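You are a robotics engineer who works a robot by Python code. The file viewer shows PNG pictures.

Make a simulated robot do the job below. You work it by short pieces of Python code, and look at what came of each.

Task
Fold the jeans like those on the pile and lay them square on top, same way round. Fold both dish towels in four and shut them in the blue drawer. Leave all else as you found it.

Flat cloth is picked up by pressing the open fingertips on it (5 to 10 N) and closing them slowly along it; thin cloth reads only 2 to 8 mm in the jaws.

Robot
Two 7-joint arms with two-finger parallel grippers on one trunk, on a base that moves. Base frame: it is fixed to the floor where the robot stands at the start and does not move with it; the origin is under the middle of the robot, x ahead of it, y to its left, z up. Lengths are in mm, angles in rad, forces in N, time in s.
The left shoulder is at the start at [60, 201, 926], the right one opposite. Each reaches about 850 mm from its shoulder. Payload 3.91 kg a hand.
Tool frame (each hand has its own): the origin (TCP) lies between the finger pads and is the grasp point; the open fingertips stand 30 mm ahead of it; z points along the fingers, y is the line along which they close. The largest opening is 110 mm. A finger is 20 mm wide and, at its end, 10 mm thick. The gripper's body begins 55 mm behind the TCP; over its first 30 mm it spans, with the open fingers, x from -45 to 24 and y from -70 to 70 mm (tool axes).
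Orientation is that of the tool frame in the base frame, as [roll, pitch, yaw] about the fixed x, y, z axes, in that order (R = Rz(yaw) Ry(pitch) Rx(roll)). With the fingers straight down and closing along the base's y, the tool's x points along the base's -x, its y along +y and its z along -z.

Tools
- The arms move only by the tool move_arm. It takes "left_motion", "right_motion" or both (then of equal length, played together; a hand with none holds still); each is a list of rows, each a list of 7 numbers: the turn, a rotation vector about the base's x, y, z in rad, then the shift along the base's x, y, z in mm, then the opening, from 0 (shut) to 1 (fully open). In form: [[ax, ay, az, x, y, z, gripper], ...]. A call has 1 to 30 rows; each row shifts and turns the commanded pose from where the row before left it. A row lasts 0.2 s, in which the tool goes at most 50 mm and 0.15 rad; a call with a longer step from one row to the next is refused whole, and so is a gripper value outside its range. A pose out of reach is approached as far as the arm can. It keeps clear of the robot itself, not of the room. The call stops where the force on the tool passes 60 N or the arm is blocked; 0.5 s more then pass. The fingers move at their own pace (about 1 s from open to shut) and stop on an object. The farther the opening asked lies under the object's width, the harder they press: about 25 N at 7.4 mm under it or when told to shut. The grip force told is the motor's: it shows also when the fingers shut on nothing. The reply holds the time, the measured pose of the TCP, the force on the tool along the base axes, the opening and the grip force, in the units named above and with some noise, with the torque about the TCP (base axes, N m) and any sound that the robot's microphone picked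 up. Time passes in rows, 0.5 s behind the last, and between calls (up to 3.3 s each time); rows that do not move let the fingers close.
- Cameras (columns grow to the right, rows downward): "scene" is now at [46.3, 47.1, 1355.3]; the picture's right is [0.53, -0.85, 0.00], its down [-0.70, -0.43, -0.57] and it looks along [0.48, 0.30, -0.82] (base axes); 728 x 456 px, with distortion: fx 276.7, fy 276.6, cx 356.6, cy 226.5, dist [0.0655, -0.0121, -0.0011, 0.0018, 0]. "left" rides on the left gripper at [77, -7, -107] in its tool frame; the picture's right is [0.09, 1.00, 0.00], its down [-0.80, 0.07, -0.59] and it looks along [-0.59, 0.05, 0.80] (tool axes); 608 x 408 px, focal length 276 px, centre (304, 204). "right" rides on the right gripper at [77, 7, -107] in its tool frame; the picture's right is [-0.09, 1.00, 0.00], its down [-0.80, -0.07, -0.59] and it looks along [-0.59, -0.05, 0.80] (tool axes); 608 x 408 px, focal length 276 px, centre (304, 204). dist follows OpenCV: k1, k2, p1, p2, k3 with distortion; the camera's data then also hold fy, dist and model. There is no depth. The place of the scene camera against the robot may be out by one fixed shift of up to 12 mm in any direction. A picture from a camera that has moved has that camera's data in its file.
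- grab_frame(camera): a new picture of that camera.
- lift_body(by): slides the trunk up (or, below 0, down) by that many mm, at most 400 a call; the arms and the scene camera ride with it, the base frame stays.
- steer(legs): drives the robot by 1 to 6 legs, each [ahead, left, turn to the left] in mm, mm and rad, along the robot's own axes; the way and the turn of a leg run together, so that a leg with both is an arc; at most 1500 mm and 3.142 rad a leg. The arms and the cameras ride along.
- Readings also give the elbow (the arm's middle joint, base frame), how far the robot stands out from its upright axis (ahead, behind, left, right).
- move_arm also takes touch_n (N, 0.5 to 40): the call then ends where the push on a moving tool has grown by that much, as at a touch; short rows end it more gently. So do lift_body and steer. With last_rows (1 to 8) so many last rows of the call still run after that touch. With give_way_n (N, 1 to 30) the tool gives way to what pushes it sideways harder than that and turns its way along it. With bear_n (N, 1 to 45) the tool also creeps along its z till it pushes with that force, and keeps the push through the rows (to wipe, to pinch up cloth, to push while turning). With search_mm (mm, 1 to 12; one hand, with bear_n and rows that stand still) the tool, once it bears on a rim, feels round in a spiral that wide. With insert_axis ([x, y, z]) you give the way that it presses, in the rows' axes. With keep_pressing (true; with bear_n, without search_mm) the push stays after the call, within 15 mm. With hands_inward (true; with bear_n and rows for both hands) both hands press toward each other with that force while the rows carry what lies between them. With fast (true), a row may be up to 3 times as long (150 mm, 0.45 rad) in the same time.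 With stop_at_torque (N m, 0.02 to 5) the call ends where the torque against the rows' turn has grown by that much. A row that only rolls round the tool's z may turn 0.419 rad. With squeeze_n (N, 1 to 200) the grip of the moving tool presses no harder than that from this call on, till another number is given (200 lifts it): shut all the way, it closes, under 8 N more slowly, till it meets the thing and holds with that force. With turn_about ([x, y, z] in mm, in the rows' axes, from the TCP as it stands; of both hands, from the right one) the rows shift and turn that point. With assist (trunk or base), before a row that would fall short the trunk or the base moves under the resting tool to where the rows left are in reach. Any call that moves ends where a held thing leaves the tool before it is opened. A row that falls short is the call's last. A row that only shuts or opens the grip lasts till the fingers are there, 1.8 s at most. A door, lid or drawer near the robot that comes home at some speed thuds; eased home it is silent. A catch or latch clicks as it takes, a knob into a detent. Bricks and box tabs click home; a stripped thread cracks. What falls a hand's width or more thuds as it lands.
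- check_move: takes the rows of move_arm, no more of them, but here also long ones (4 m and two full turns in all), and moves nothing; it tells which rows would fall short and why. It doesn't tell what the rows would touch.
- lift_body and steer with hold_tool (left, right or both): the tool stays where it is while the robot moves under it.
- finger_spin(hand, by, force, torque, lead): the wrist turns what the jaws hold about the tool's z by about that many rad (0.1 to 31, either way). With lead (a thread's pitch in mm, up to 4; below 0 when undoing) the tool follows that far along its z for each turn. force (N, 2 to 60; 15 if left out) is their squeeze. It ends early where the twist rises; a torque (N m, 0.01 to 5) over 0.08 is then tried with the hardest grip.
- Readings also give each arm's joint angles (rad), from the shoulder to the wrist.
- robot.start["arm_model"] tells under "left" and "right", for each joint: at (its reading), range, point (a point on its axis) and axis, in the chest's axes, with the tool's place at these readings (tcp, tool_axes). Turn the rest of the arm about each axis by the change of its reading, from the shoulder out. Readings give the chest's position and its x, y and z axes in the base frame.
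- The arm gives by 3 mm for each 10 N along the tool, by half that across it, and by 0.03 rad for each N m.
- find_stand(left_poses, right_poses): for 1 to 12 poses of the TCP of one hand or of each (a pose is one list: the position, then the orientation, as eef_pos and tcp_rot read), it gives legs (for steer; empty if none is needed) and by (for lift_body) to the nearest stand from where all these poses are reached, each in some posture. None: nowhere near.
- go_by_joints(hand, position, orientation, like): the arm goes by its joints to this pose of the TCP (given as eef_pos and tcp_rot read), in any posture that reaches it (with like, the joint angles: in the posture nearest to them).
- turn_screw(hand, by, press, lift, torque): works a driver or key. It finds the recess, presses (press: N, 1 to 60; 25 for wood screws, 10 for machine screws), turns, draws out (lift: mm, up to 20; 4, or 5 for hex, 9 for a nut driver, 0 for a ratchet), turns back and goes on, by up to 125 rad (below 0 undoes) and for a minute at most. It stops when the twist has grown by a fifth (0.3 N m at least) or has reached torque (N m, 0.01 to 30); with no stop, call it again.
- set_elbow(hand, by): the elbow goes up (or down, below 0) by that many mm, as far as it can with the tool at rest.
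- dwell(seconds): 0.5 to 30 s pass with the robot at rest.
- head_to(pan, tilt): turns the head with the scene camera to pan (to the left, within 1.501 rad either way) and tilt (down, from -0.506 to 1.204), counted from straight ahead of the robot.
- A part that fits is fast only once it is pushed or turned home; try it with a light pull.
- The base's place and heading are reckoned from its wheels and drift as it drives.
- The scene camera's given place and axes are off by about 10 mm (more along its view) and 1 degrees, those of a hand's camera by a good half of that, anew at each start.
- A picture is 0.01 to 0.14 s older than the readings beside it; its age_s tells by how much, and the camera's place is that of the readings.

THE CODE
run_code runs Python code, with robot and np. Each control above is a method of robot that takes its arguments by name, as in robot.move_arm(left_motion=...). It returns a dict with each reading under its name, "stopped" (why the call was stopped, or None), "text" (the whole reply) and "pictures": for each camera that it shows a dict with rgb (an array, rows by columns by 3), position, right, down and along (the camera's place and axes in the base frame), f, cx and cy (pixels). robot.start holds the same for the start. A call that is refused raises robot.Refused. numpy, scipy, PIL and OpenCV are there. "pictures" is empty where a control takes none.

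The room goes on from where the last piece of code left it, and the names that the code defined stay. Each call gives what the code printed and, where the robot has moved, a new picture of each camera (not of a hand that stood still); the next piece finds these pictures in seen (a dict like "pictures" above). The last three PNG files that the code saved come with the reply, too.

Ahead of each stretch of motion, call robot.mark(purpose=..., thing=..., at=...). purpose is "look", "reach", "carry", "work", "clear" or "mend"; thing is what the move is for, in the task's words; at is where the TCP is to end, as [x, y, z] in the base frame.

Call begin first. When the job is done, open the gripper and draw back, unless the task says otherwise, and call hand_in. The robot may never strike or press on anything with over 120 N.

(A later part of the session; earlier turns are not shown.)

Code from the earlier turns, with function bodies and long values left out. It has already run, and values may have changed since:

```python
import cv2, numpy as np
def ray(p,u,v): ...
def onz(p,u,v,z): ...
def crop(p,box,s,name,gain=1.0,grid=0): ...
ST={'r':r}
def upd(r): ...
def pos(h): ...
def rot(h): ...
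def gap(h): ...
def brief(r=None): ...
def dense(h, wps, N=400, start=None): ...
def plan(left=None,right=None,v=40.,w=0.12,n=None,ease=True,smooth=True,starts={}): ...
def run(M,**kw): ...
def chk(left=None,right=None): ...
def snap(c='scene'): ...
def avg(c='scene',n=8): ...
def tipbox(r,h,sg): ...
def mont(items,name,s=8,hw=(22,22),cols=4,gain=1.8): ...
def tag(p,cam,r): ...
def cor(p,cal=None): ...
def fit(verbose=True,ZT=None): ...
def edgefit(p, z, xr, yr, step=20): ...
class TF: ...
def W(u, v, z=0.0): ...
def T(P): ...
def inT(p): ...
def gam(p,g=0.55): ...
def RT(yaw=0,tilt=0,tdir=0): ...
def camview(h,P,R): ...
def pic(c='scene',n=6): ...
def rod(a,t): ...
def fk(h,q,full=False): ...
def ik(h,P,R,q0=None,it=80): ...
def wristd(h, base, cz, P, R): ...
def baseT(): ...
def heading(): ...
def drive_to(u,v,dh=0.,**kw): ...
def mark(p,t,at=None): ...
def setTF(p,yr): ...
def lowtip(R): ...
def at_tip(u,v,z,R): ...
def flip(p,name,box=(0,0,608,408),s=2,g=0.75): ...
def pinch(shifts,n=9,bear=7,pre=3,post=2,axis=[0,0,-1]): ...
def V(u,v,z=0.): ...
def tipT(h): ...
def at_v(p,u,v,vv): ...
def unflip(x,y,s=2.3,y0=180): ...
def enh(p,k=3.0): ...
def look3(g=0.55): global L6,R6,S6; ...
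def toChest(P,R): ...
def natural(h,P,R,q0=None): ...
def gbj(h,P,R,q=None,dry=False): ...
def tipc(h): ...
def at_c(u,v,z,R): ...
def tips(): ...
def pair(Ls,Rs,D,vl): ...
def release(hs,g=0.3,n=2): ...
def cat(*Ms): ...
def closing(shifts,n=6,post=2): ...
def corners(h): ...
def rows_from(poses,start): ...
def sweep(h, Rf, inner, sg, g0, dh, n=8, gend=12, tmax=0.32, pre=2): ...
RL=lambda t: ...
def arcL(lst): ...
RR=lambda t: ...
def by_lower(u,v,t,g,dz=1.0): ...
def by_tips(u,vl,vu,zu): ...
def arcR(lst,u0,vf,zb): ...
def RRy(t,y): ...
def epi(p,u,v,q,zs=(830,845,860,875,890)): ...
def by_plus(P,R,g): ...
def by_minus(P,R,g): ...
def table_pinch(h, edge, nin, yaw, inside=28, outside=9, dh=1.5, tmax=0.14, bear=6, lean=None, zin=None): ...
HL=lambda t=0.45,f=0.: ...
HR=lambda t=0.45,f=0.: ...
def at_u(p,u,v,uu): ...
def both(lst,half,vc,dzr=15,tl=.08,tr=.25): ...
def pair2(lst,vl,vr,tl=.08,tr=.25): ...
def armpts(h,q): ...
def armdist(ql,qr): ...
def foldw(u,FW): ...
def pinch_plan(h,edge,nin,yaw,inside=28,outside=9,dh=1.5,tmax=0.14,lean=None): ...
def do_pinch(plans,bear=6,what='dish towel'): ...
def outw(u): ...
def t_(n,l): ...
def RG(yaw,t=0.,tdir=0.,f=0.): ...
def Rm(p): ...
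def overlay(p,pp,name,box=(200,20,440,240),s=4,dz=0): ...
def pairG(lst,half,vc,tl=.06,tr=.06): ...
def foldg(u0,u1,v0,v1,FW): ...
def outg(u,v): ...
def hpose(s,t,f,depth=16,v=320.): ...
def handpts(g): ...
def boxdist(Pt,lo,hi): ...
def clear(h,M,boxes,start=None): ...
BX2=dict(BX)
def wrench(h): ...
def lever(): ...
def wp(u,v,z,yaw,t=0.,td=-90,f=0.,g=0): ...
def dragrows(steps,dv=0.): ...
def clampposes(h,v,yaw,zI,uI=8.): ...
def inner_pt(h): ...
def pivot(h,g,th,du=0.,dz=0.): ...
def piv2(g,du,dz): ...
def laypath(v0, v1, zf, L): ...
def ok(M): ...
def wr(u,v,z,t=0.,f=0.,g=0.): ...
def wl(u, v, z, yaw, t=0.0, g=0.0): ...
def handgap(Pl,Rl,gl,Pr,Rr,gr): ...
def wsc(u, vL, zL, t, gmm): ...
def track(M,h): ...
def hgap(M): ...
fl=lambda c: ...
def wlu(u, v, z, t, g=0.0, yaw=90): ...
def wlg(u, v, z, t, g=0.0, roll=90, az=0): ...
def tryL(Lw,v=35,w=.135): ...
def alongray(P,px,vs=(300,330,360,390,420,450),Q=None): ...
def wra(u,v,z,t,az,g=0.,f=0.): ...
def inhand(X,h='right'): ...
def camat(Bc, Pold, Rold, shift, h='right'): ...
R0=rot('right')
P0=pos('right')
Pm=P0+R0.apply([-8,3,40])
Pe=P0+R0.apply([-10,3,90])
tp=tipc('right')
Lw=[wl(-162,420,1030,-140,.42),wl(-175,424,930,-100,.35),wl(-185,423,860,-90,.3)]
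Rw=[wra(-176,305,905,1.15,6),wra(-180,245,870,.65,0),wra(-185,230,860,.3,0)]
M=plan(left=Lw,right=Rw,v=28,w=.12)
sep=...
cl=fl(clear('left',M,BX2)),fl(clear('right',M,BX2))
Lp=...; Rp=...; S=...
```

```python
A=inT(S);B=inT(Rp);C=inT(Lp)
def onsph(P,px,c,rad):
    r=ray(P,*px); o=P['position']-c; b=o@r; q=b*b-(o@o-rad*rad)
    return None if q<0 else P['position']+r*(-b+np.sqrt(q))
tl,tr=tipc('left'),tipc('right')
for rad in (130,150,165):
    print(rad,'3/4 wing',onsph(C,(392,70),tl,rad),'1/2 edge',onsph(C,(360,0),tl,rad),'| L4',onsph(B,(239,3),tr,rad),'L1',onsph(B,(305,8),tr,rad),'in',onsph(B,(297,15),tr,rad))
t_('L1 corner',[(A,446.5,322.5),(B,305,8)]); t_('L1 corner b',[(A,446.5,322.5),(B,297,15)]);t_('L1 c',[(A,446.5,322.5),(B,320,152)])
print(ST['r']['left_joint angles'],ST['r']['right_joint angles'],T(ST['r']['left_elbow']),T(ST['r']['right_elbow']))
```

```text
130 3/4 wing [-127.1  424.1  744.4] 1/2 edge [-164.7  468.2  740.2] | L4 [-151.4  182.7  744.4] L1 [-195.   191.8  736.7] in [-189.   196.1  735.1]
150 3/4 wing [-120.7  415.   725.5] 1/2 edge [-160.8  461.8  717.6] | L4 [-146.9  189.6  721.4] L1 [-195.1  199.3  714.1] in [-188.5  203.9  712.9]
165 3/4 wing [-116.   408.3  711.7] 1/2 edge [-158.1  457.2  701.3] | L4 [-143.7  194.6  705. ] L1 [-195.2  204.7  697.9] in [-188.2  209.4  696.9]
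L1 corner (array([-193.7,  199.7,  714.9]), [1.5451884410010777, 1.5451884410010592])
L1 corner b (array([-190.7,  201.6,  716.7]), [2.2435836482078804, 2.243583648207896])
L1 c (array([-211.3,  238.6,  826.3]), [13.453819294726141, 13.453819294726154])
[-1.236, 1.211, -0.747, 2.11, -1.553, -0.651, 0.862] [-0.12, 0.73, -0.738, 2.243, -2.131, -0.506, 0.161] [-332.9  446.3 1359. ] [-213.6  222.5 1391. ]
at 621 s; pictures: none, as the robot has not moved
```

```python
def wlf(u,v,z,t,f=0.,g=0.):
    R=HL(t,f); return (at_c(u,v,z,R),R,g)
def cur(u,z,f,t=.3,vl=431,vr=222,g=0.): return wlf(u,vl,z,t,f,g),wr(u,vr,z,t,f,g)
way=[cur(-92,812,.3)]
M=plan(left=[w[0] for w in way],right=[w[1] for w in way],v=18,w=.08)
cl=fl(clear('left',M,BX2)),fl(clear('right',M,BX2))
print(len(M['left_motion']),cl,hgap(M))
rest=[cur(-95,780,.3),cur(-130,748,.25),cur(-170,705,.12),cur(-200,665,0)]
chk(left=[w[0] for w in way+rest],right=[w[1] for w in way+rest])
M2=plan(left=[w[0] for w in way+rest],right=[w[1] for w in way+rest],v=18,w=.08); print(fl(clear('left',M2,BX2)),fl(clear('right',M2,BX2)))
if ok(M) and min([99]+[x for c in cl for x in c.values()])>12:
    mark('carry','red dish towel',way[-1][1][0]); run(M); brief(); print(tipc('left'),tipc('right'))
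```

```text
7 ({'green': 32.7}, {'green': 22.4}) [144, 146, 149, 152, 155, 157, 159]
every row is in reach
{'panel': 7.0, 'wallL': 23.1, 'floor': 34.0, 'green': 33.0} {'panel': 7.0, 'wallR': 22.8, 'floor': 34.0, 'green': 21.5}
every row is in reach
t 622.9 stopped: None | base [-53.2, 527.8, -0.037] chest z 1144.2
  left [346.1, 463.8, 839.3] [2.829, 0.291, 1.429] F [-1.2, -2.3, -0.9] gap 4.2 g 4.5 elb [139.0, 442.0, 1286.0]
  right [336.6, 238.4, 839.2] [-2.827, 0.286, -1.527] F [0.5, 2.2, 0.4] gap 4.3 g 24.3 elb [237.0, 172.0, 1337.0]
  >> left joints allow a turn about the tool's z of [0.873, -6.283]
  >> right joints allow a turn about the tool's z of [6.283, -2.443]
[-91.9 430.6 812. ] [-91.  222.9 811.8]
at 623 s; pictures: scene, right, left
```

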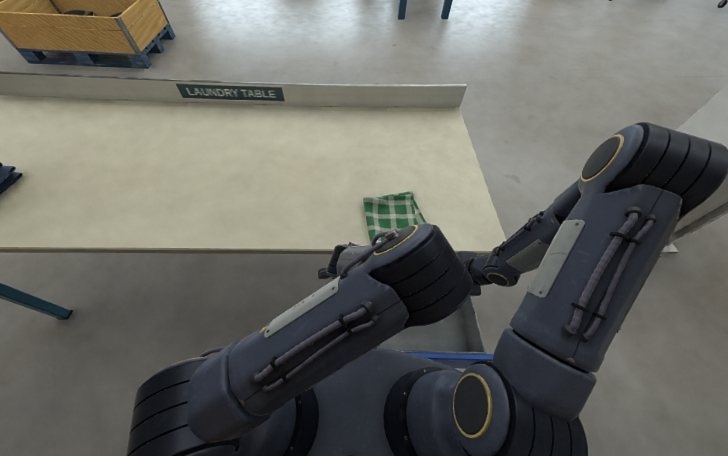

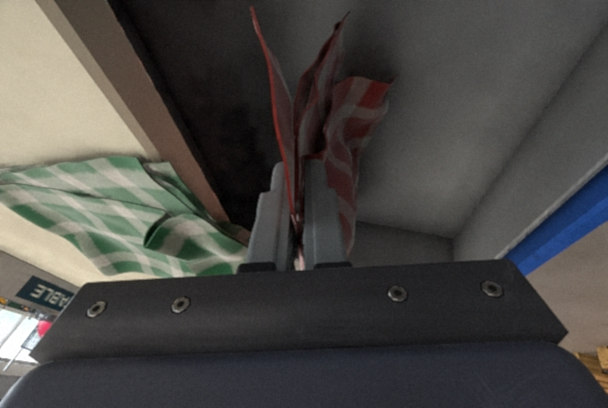

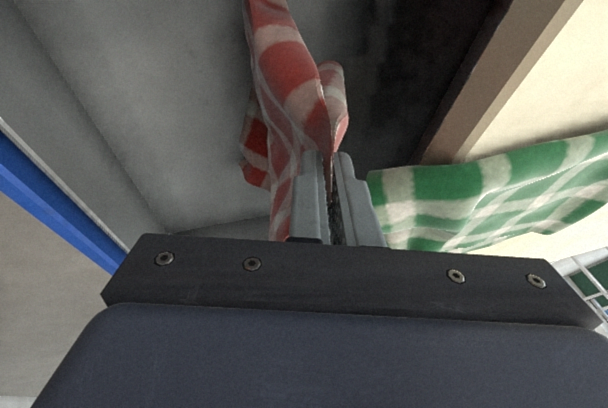

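```python
S=pic('scene',4); Rp=pic('right',4); Lp=pic('left',4);A=inT(S);B=inT(Rp);C=inT(Lp)
crop(S,(320,200,500,350),5,'s.png',gain=1.5,grid=10); crop(Rp,(100,0,510,280),2.4,'r.png',gain=1.3,grid=20); crop(Lp,(100,0,510,280),2.4,'l.png',gain=1.3,grid=20)
```

```text
at 624 s; pictures: s.png, r.png, l.png
```

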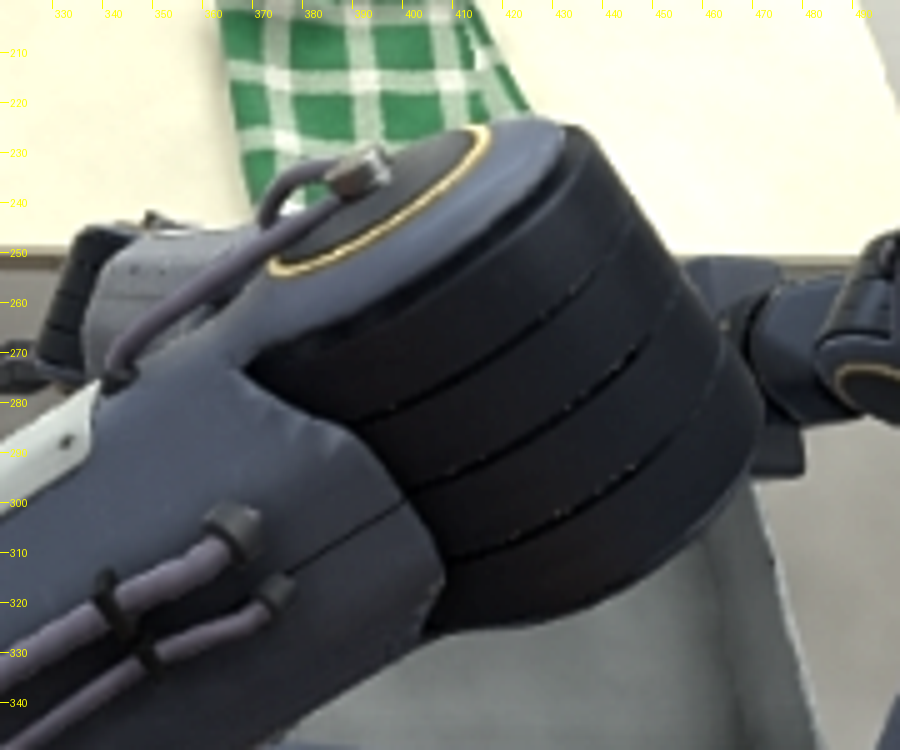

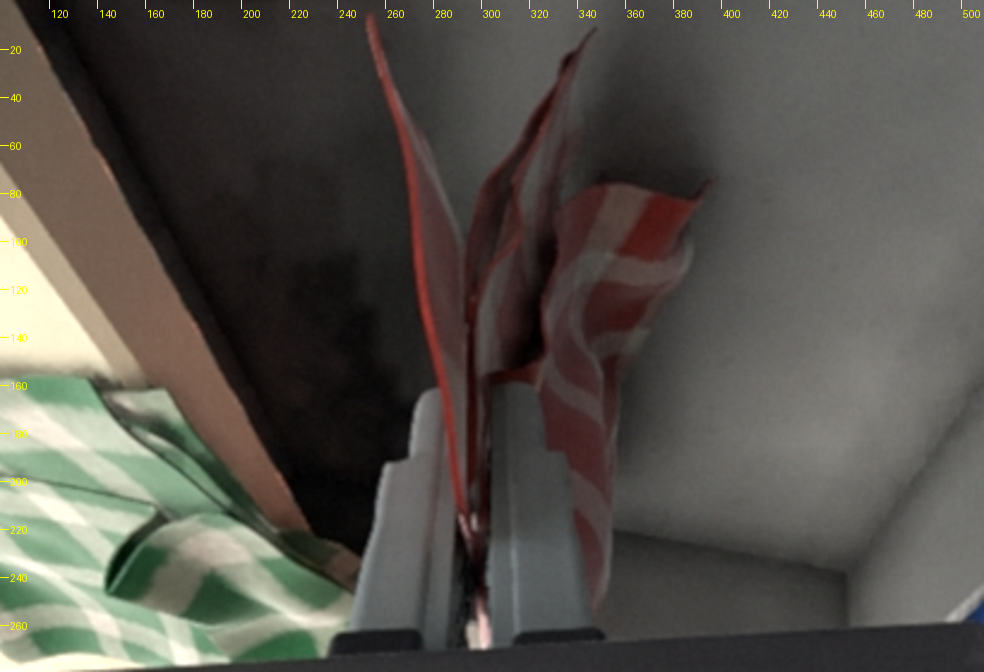

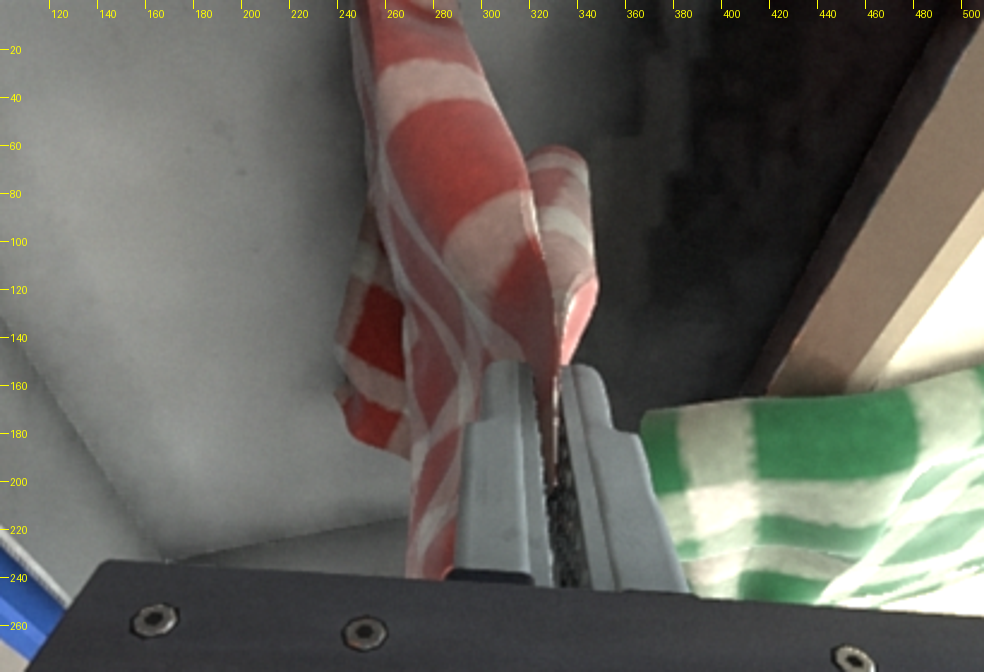

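```python
Lw=[wlf(-90,435,800,.05,.3)]; Rw=[wr(-90,223,800,.3,.3)]
M=plan(left=Lw,right=Rw,v=18,w=.08)
cl=fl(clear('left',M,BX2)),fl(clear('right',M,BX2))
print(len(M['left_motion']),cl,hgap(M))
if ok(M) and min([99]+[x for c in cl for x in c.values()])>12:
    mark('carry','red dish towel',Lw[-1][0]); run(M); brief(); print(tipc('left'),tipc('right'))
    S=pic('scene',4); Rp=pic('right',4); Lp=pic('left',4);A=inT(S);B=inT(Rp);C=inT(Lp)
    crop(Rp,(100,0,510,280),2.4,'r.png',gain=1.5,grid=20); crop(Lp,(100,0,510,280),2.4,'l.png',gain=1.3,grid=20)
```

```text
4 ({'green': 30.8}, {'green': 19.0}) [153, 143, 134, 131]
every row is in reach
t 624.9 stopped: None | base [-53.2, 527.8, -0.037] chest z 1144.3
  left [347.4, 459.7, 829.0] [2.841, 0.051, 1.51] F [-1.4, -3.0, -0.8] gap 4.2 g 4.0 elb [142.0, 451.0, 1301.0]
  right [336.6, 238.8, 826.5] [-2.829, 0.288, -1.527] F [0.1, 3.1, 0.3] gap 4.3 g 23.5 elb [245.0, 172.0, 1325.0]
  >> left joints allow a turn about the tool's z of [3.665, -6.283]
  >> right joints allow a turn about the tool's z of [6.283, -2.443]
[-89.9 434.1 800.4] [-91.  223.4 799.1]
at 626 s; pictures: scene, right, left, r.png, l.png
```

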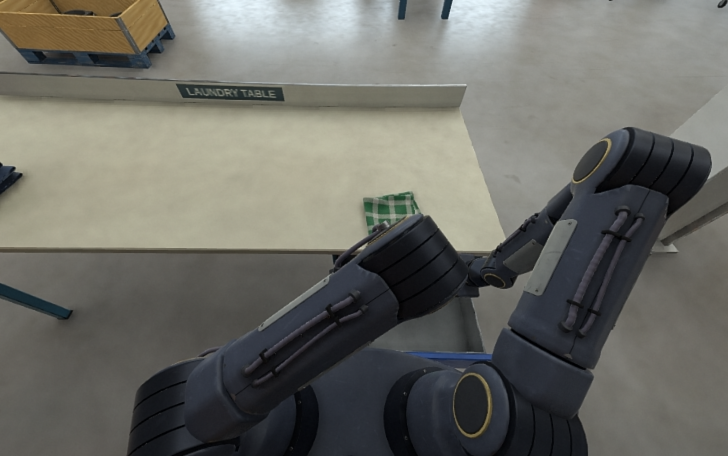

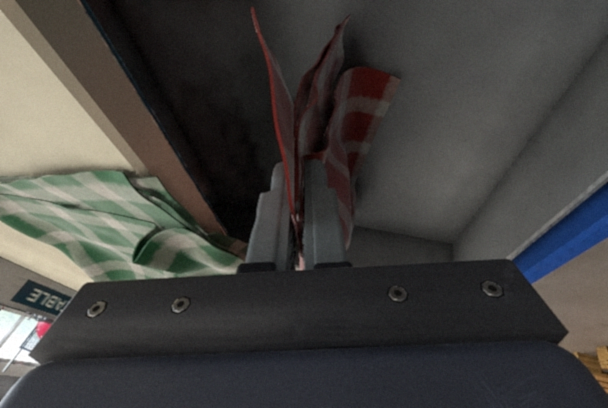

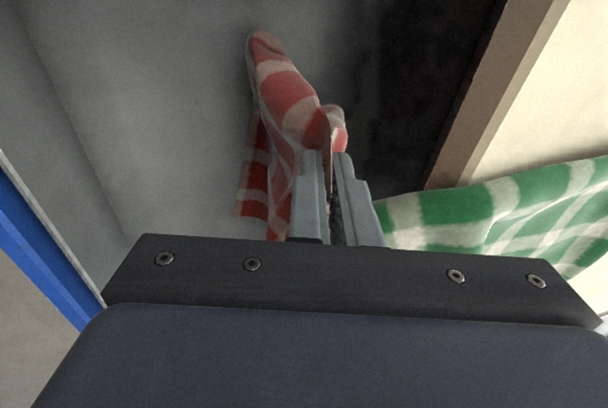

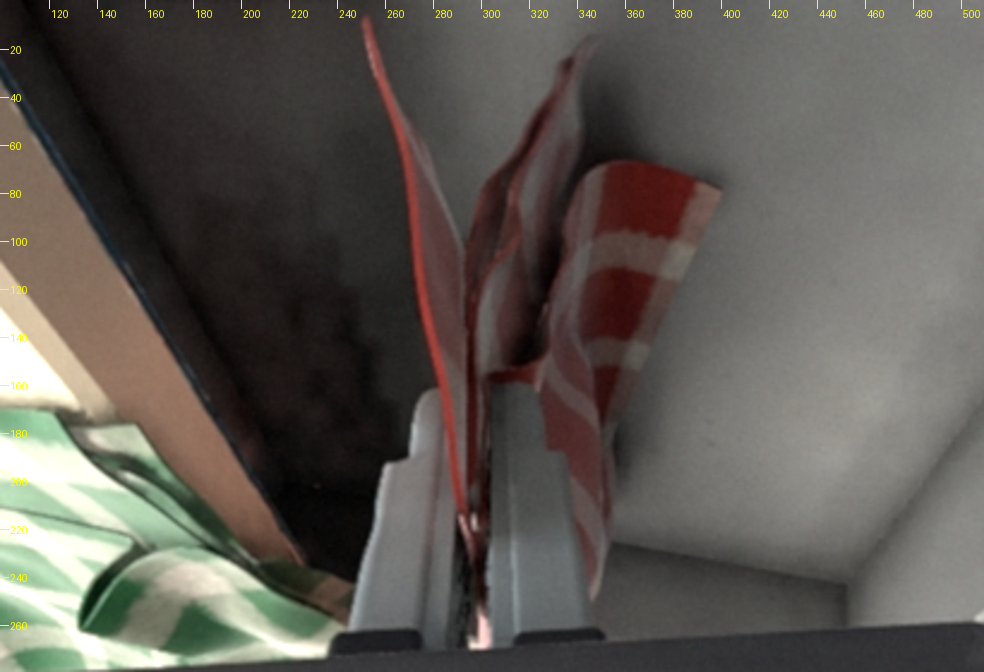

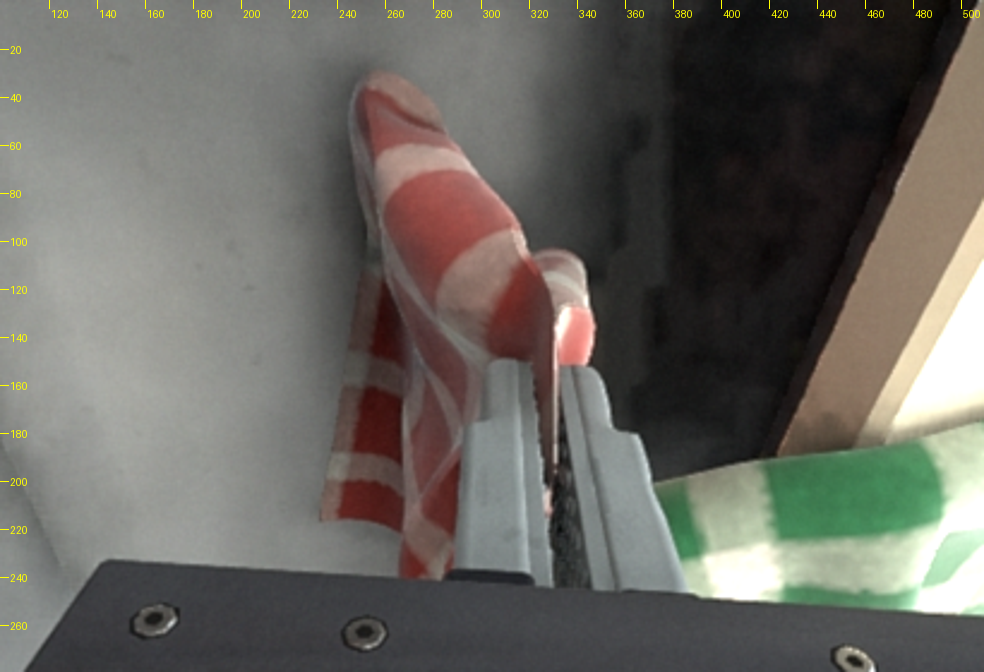

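```python
tl,tr=tipc('left'),tipc('right')
t_('L1 corner',[(B,400,78),(C,233,215)])
t_('L1 edge',[(B,355,66),(C,265,221)])
for rad in (150,165):
    print(rad,'3/4',onsph(C,(332,104),tl,rad),'1/2',onsph(C,(255,30),tl,rad),'| L4',onsph(B,(252,6),tr,rad),'L2',onsph(B,(348,13),tr,rad),'L1',onsph(B,(400,78),tr,rad),'L1e',onsph(B,(352,67),tr,rad))
print([onz(C,*p,640) for p in ((233,215),(240,165),(250,115),(255,30))])
crop(Rp,(230,0,430,200),5,'r.png',gain=2.2,grid=10); crop(Lp,(200,10,400,250),4,'l.png',gain=1.3,grid=10)
```

```text
L1 corner (array([-138.3,  255.9,  633.4]), [0.6528623769415678, 0.6528623769415416])
L1 edge (array([-96. , 243.5, 640.6]), [1.0505568584889389, 1.050556858488936])
150 3/4 [-29.9 417.2 664. ] 1/2 [-105.9  477.4  657.7] | L4 [-20.8 186.5 671.8] L2 [-90.2 197.2 651.4] L1 [-138.   242.2  657.9] L1e [-95.7 239.5 650.1]
165 3/4 [-23.9 412.2 650.8] 1/2 [-103.3  475.1  641.1] | L4 [-13.6 191.6 657. ] L2 [-87.7 202.9 635.4] L1 [-138.6  250.3  643.4] L1e [-93.7 247.  635.9]
[array([-137.9,  261.9,  640. ]), array([-124.2,  338.5,  640. ]), array([-110.3,  398.3,  640. ]), array([-103.2,  474.9,  640. ])]
at 626 s; pictures: r.png, l.png
```

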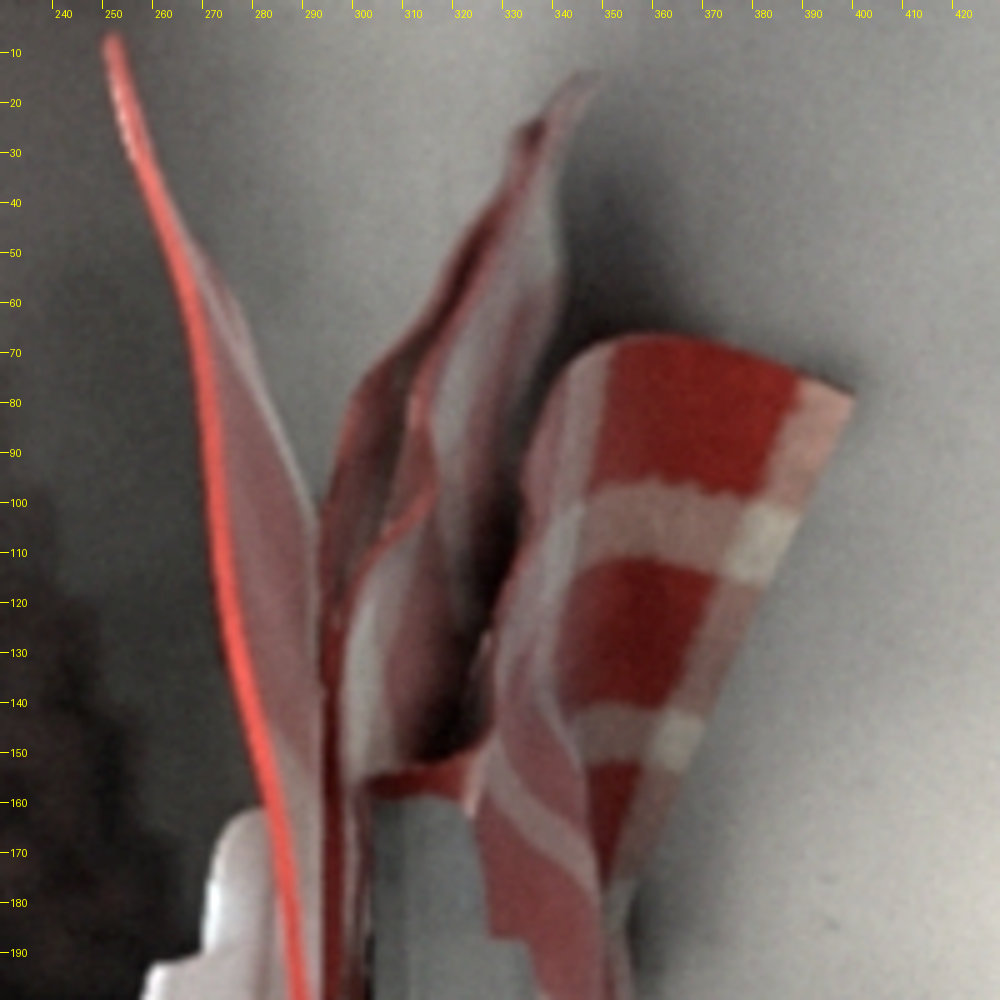

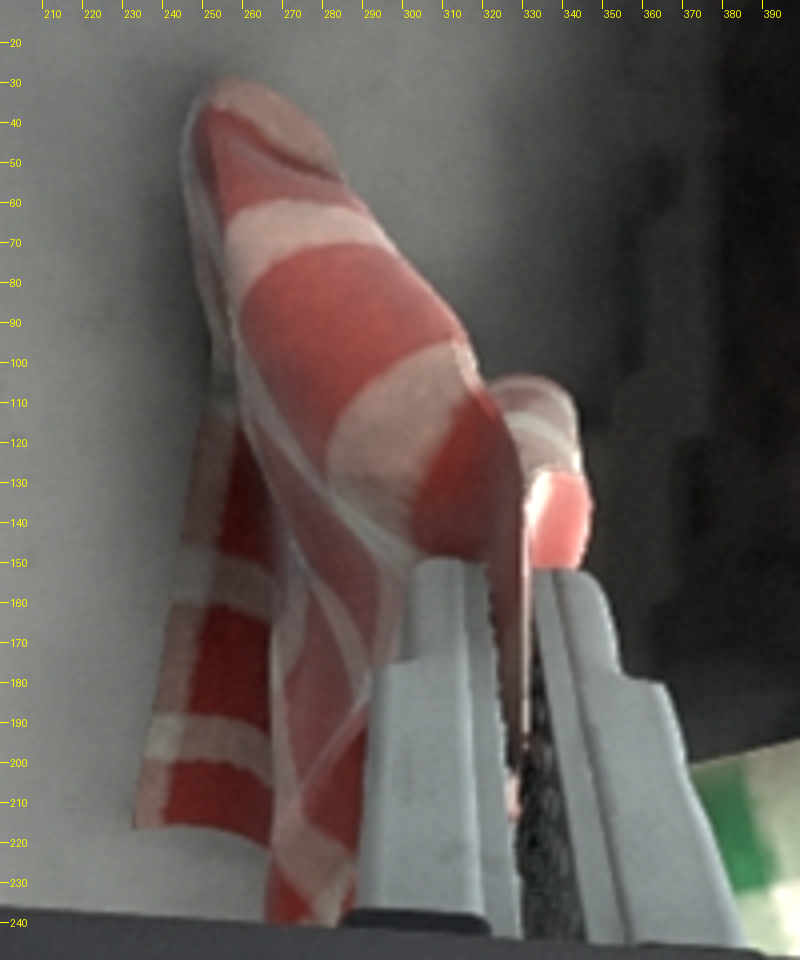

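```python
Lw=[wlf(-115,430,880,.1,.15),wlf(-150,425,990,.2,0),wlf(-155,420,1045,.2,0)]
Rw=[wr(-115,228,850,.45,.15),wr(-150,262,890,.9,0),wr(-155,300,900,1.15,0)]
M1=plan(left=Lw,right=Rw,v=32,w=.13)
M1['right_motion'][-1][6]=.3
sL=track(M1,'left')[-1]; sR=track(M1,'right')[-1]
M1['left_motion'].append([0,0,0,0,0,0,0.]); M1['right_motion'].append([0,0,0,0,0,0,.5]); sR=(sR[0],sR[1],.5)
sep=[round(float(np.linalg.norm(a[0]+30*a[1].as_matrix()[:,2]-b[0]-30*b[1].as_matrix()[:,2]))) for a,b in zip(track(M1,'left'),track(M1,'right'))]
print(sep)
for ys in ((-100,-150,-205,-250),(-80,-20,50,110)):
    Lw2=[wp(-155,420,1050,ys[0],.2,-90),wp(-155,415,1055,ys[1],.15,-90),wp(-155,410,1055,ys[2],.1,-90),wp(-155,410,1055,ys[3],.1,-90)]
    Rw2=[wr(-155,235,920,1.15,0,.6),wr(-155,200,920,1.15,0,.7),wr(-155,200,920,1.15,0,.8),wr(-155,200,920,1.15,0,.8)]
    print(ys); chk(left=Lw+Lw2,right=Rw+Rw2)
print(len(M1['left_motion']),fl(clear('left',M1,BX2)),fl(clear('right',M1,BX2)),hgap(M1)); ok(M1)
```

```text
[209, 207, 205, 202, 198, 193, 191, 190, 188, 188, 188]
(-100, -150, -205, -250)
every row is in reach
(-80, -20, 50, 110)
left hand would fall short: row 6, 7 (row 6: the arm would meet the robot's body; short by 5.0 mm and 1.012 rad; another posture of the arm reaches the last pose; with assist the robot looks for a place from which the rows are in reach)
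11 {'green': 34.6} {'green': 24.1} [133, 138, 144, 157, 171, 175, 174, 174, 173, 174, 175]
every row is in reach
at 626 s; pictures: scene
```

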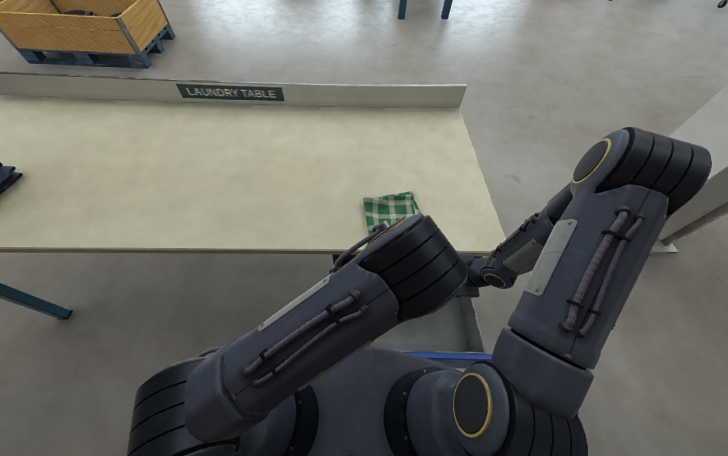

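```python
def wlt(u,v,z,t,f=0.,g=0.,yaw=90): return wp(u,v,z,yaw,t,-90,f,g)   # left, camera on top, leaning toward -v
ys=(-100,-150,-205,-250)
Lw2=[wp(-155,420,1050,ys[0],.2,-90),wp(-155,415,1055,ys[1],.15,-90),wp(-155,410,1055,ys[2],.1,-90),wp(-155,410,1055,ys[3],.1,-90)]
Rw2=[wr(-155,235,920,1.15,0,.6),wr(-155,200,920,1.15,0,.7),wr(-155,200,920,1.15,0,.8),wr(-155,200,920,1.15,0,.8)]
later=[wlt(-160,380,1000,.5),wlt(-180,310,920,.9),wlt(-240,300,865,.9,-.3),wlt(-140,300,750,.9,.1),wlt(-45,300,660,.9,.5)]
chk(left=Lw+Lw2+later)
M2=plan(left=Lw2,right=Rw2,v=30,w=.14,starts={'left':sL,'right':sR})
M=cat(M1,M2); cl=fl(clear('left',M,BX2)),fl(clear('right',M,BX2)); print(len(M['left_motion']),cl,hgap(M))
if ok({k:v[:30] for k,v in M.items()}) and min([99]+[x for c in cl for x in c.values()])>12 and min(hgap(M))>40:
    mark('mend','red dish towel',Lw2[-1][0]); run(M); brief(); print(tipc('left'),tipc('right'))
```

```text
left hand would fall short: row 12 (row 12: joint 2, 5 at its end (1 is at the shoulder); short by 19.0 mm and 0.07 rad; another posture of the arm reaches the last pose; with assist the robot looks for a place from which the rows are in reach)
36 ({'green': 34.6}, {'green': 24.1}) [133, 138, 144, 157, 171, 175, 174, 174, 173, 174, 175, 182, 195, 209, 217, 223, 229, 233, 236, 238, 238, 237, 237, 237, 237, 236, 235, 234, 234, 234, 234, 234, 234, 234, 234, 234]
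every row is in reach
t 634.4 stopped: None | base [-53.2, 527.8, -0.037] chest z 1144.0
  left [290.2, 440.5, 1084.4] [3.107, -0.094, -1.262] F [-1.0, -0.7, -1.4] gap 4.0 g 4.1 elb [33.0, 560.0, 1439.0]
  right [280.0, 198.8, 932.5] [3.138, 1.154, -1.62] F [0.1, 0.3, 0.6] gap 88.2 g 0.1 elb [223.0, 123.0, 1305.0]
  >> left joints allow a turn about the tool's z of [2.269, -1.571]
  >> right joints allow a turn about the tool's z of [3.142, -3.491]
[-155.   410.9 1054.6] [-154.2  199.4  920.4]
at 634 s; pictures: scene, right, left
```

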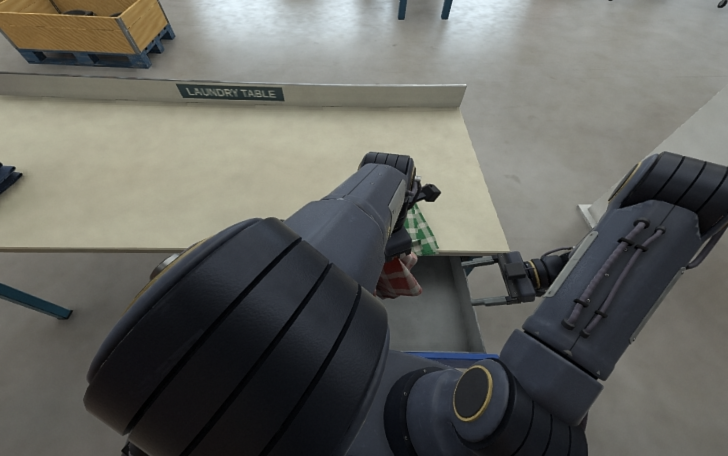

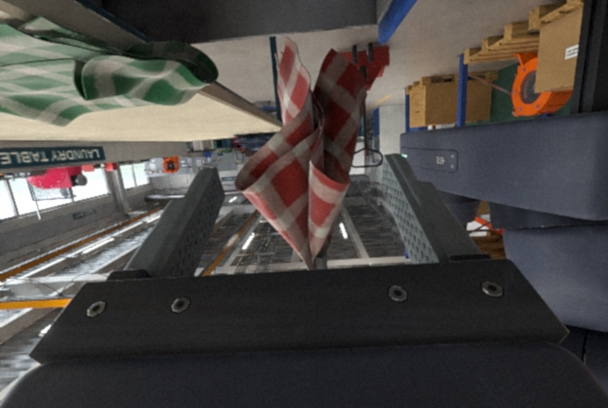

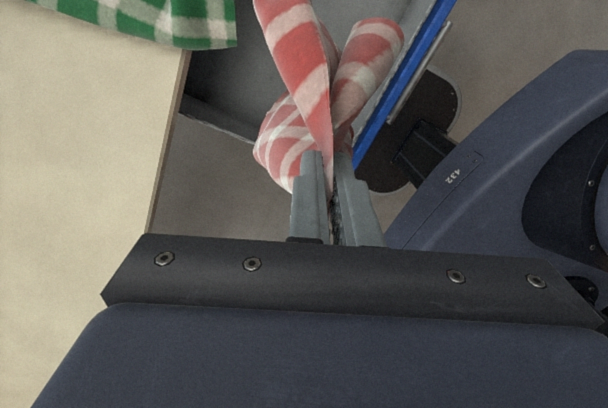

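```python
S=pic('scene',6); Rp=pic('right',6); Lp=pic('left',6);A=inT(S);B=inT(Rp);C=inT(Lp)
crop(S,(330,200,480,340),6,'s.png',gain=1.5,grid=10); crop(Rp,(150,0,460,300),3.2,'r.png',gain=1.3,grid=20); crop(Lp,(150,0,480,260),3,'l.png',gain=1.1,grid=20)
```

```text
at 636 s; pictures: s.png, r.png, l.png
```

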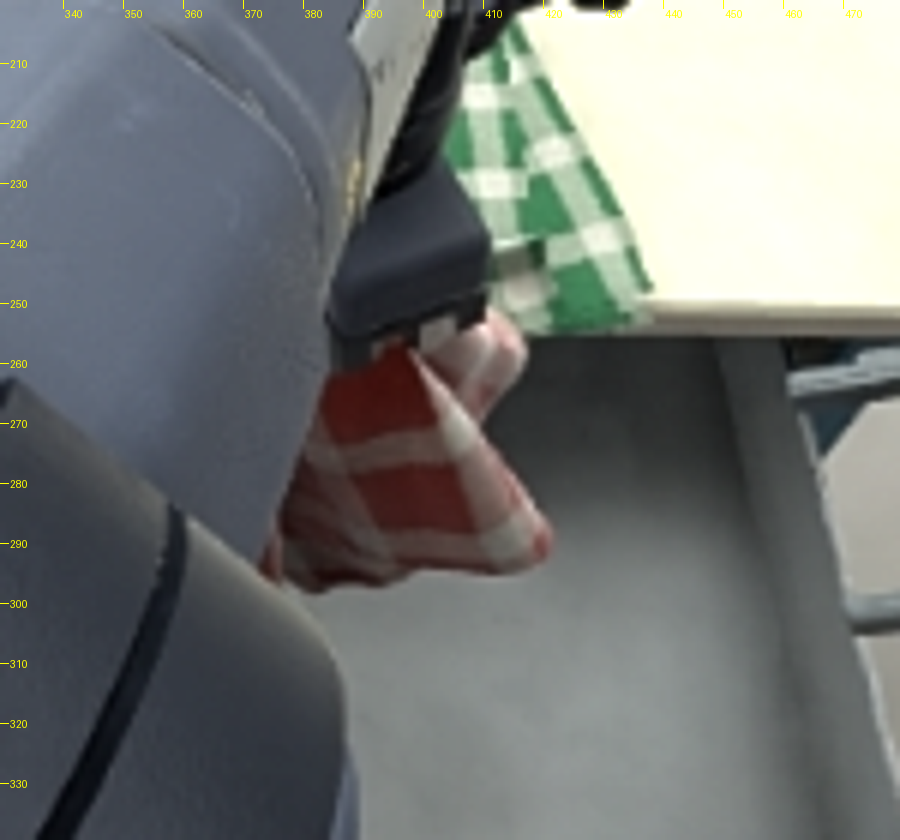

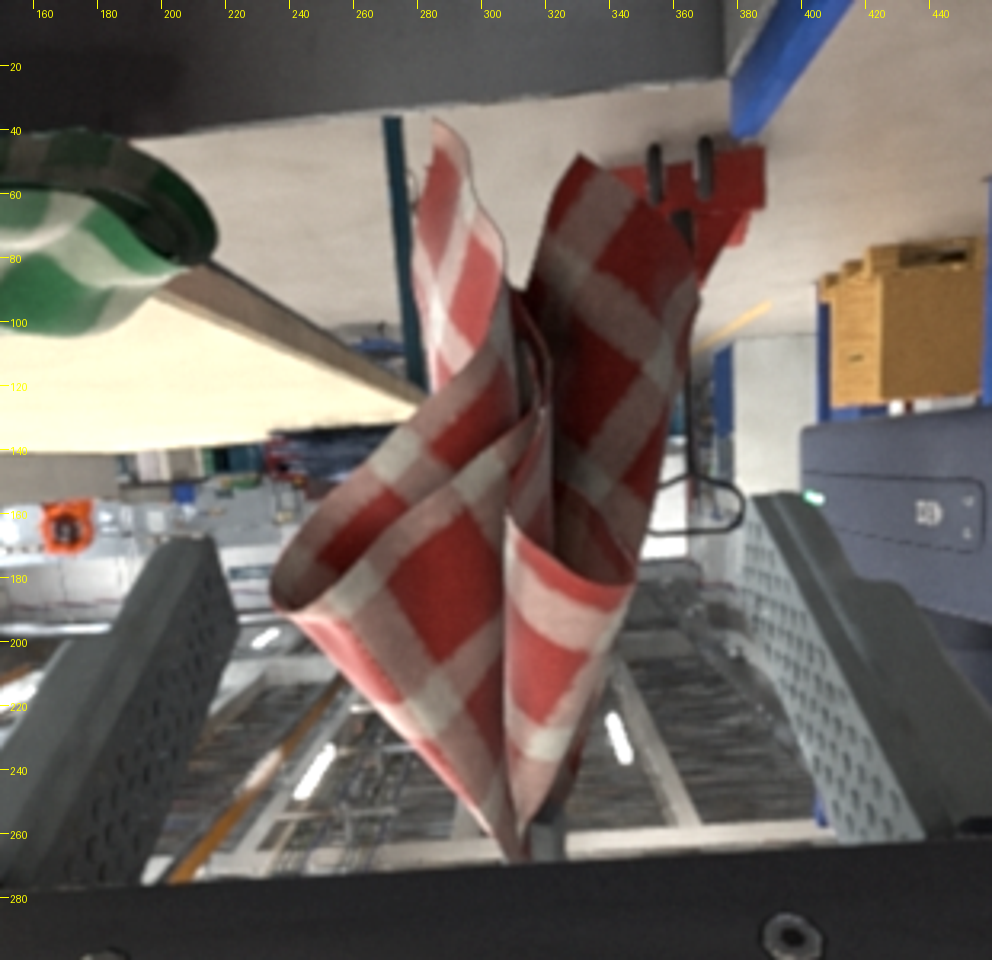

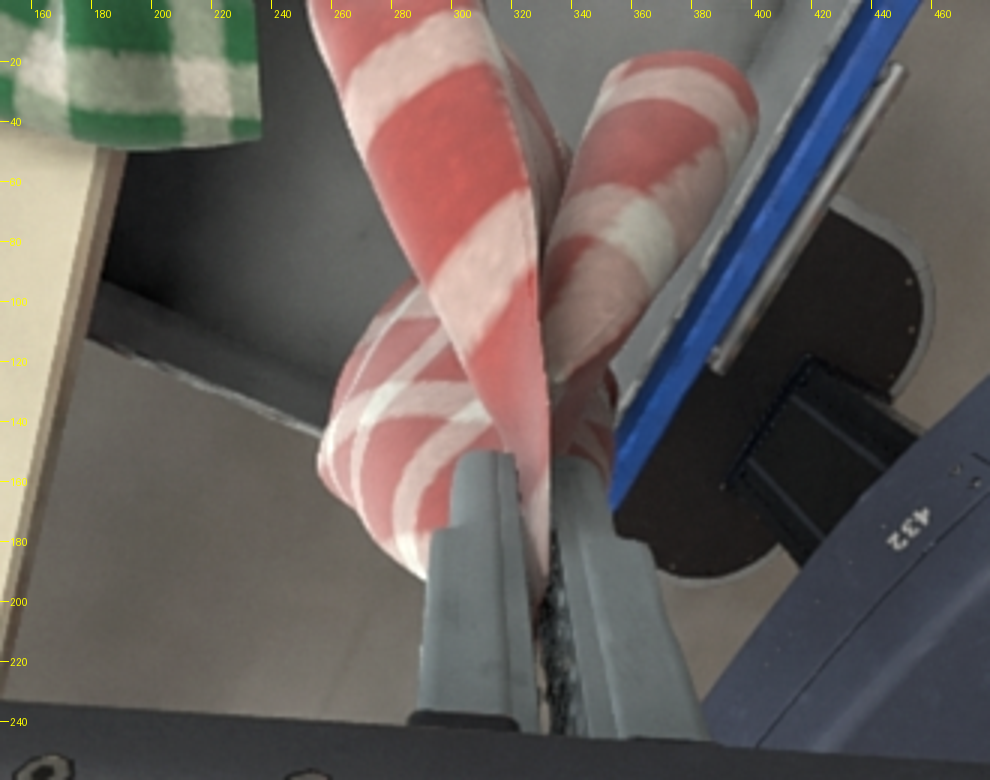

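```python
t_('E34 sc',[(A,421,290),(B,338,182)]); t_('E34 L',[(C,385,18),(B,335,182)]); t_('E34 inner',[(C,352,25),(B,309,162)]); t_('E34 outer',[(A,414,294),(B,348,172)])
t_('E34 x',[(A,405,272),(C,365,77)]); t_('E34 x',[(A,414,289),(C,396,45)])
t_('E12',[(A,412,251),(B,236,187)]); t_('E12b',[(A,417,258),(B,250,189)]);t_('E12c',[(A,417,258),(B,257,186)])
t_('E12 x',[(B,287,220),(C,330,75)]); t_('E12 x2',[(B,260,184),(C,315,15)])
tl=tipc('left')
for rad in (150,160): print(rad,[onsph(B,p,tl,rad) for p in ((236,187),(250,189),(298,148),(335,182),(309,162))])
print(alongray(B,(236,187),(300,320,340,360)));print(alongray(B,(255,187),(300,320,340,360)));print(alongray(B,(298,148),(320,340,360,380,400)))
```

```text
E34 sc (array([-184.9,  319.8,  942.7]), [0.5216350705749262, 0.5216350705749129])
E34 L (array([-179.3,  317.8,  941.2]), [3.0898208691818256, 3.0898208691818145])
E34 inner (array([-158. ,  331.2,  921.5]), [0.11353464691392023, 0.11353464691387362])
E34 outer (array([-195. ,  336.2,  936.2]), [2.784554110341389, 2.7845541103413343])
E34 x (array([-167.2,  363.2, 1002.7]), [1.8654529226815426, 1.8654529226815988])
E34 x (array([-188.8,  335.7,  958.3]), [3.838422686239908, 3.8384226862399466])
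E12 (array([-79. , 329.9, 942.2]), [1.918107238828627, 1.918107238828477])
E12b (array([-97.7, 318.6, 942.7]), [0.015405879038578572, 0.01540587903857561])
E12c (array([-101.6,  319.9,  942.4]), [3.6379258058042967, 3.6379258058044157])
E12 x (array([-136.6,  369.7,  992.9]), [10.999374932527266, 10.999374932527315])
E12 x2 (array([-115.1,  338.1,  941. ]), [10.54448867430932, 10.544488674309282])
150 [array([-46.7, 446.2, 957. ]), array([-57.8, 484.4, 967.2]), array([-142.5,  441.8,  908.3]), array([-197.7,  529.2,  972.8]), array([-155.5,  498.2,  932.6])]
160 [array([-39.9, 469.5, 960.2]), array([-53.8, 501. , 969.6]), array([-140.8,  475.3,  908.8]), array([-198.6,  542.5,  974.7]), array([-155.2,  515.8,  933.8])]
[(300, -89, 937, [423, 256]), (320, -84, 940, [416, 254]), (340, -78, 943, [408, 251]), (360, -72, 945, [400, 249])]
[(300, -107, 938, [424, 262]), (320, -103, 941, [417, 260]), (340, -98, 944, [409, 258]), (360, -94, 947, [401, 256])]
[(320, -149, 907, [416, 282]), (340, -148, 907, [408, 282]), (360, -147, 907, [401, 281]), (380, -146, 907, [393, 281]), (400, -145, 908, [385, 280])]
at 636 s; pictures: none, as the robot has not moved
```

```python
G=np.array([-143,346,974.]); t=1.05; dr=np.array([0,np.sin(t),-np.cos(t)])
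Rw=[wr(*(G-45*dr),t,0,1.),wr(*(G+33*dr),t,0,1.)]
M=plan(right=Rw,v=24,starts={'right':(pos('right'),rot('right'),.9)})
M['right_motion']+=[[0,0,0,0,0,0,g] for g in (.85,.7,.55,.42,.3)]
cl=fl(clear('right',M,BX2)); print(len(M['right_motion']),cl,hgap(M))
if ok(M) and min([99]+list(cl.values()))>12 and min(hgap(M))>25:
    mark('reach','red dish towel',Rw[-1][0]); run(M); brief(); print(tipc('left'),tipc('right'))
    S=pic('scene',6); Rp=pic('right',6); Lp=pic('left',6);A=inT(S);B=inT(Rp);C=inT(Lp)
    crop(S,(330,200,480,340),6,'s.png',gain=1.5,grid=10); crop(Rp,(150,0,460,300),3.2,'r.png',gain=1.3,grid=20); crop(Lp,(150,0,480,260),3,'l.png',gain=1.1,grid=20)
```

```text
16 {} [221, 198, 175, 153, 134, 116, 101, 90, 88, 84, 78, 78, 78, 78, 78, 78]
every row is in reach
t 646.7 stopped: None | base [-53.2, 527.8, -0.037] chest z 1143.9
  left [290.3, 440.5, 1084.4] [3.107, -0.094, -1.26] F [-0.9, -0.9, -1.7] gap 4.0 g 4.3 elb [33.0, 560.0, 1439.0]
  right [298.8, 374.5, 973.0] [3.135, 1.047, -1.62] F [0.2, 0.4, 0.3] gap 32.6 g 0.2 elb [216.0, 207.0, 1380.0]
  >> left_mean force [-0.96, -0.82, -1.59]
  >> right_mean force [0.15, 0.4, 0.36]
  >> right joints allow a turn about the tool's z of [2.793, -3.84]
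[-154.9  410.9 1054.6] [-143.6  374.3  958. ]
at 647 s; pictures: scene, right, s.png, r.png, l.png
```

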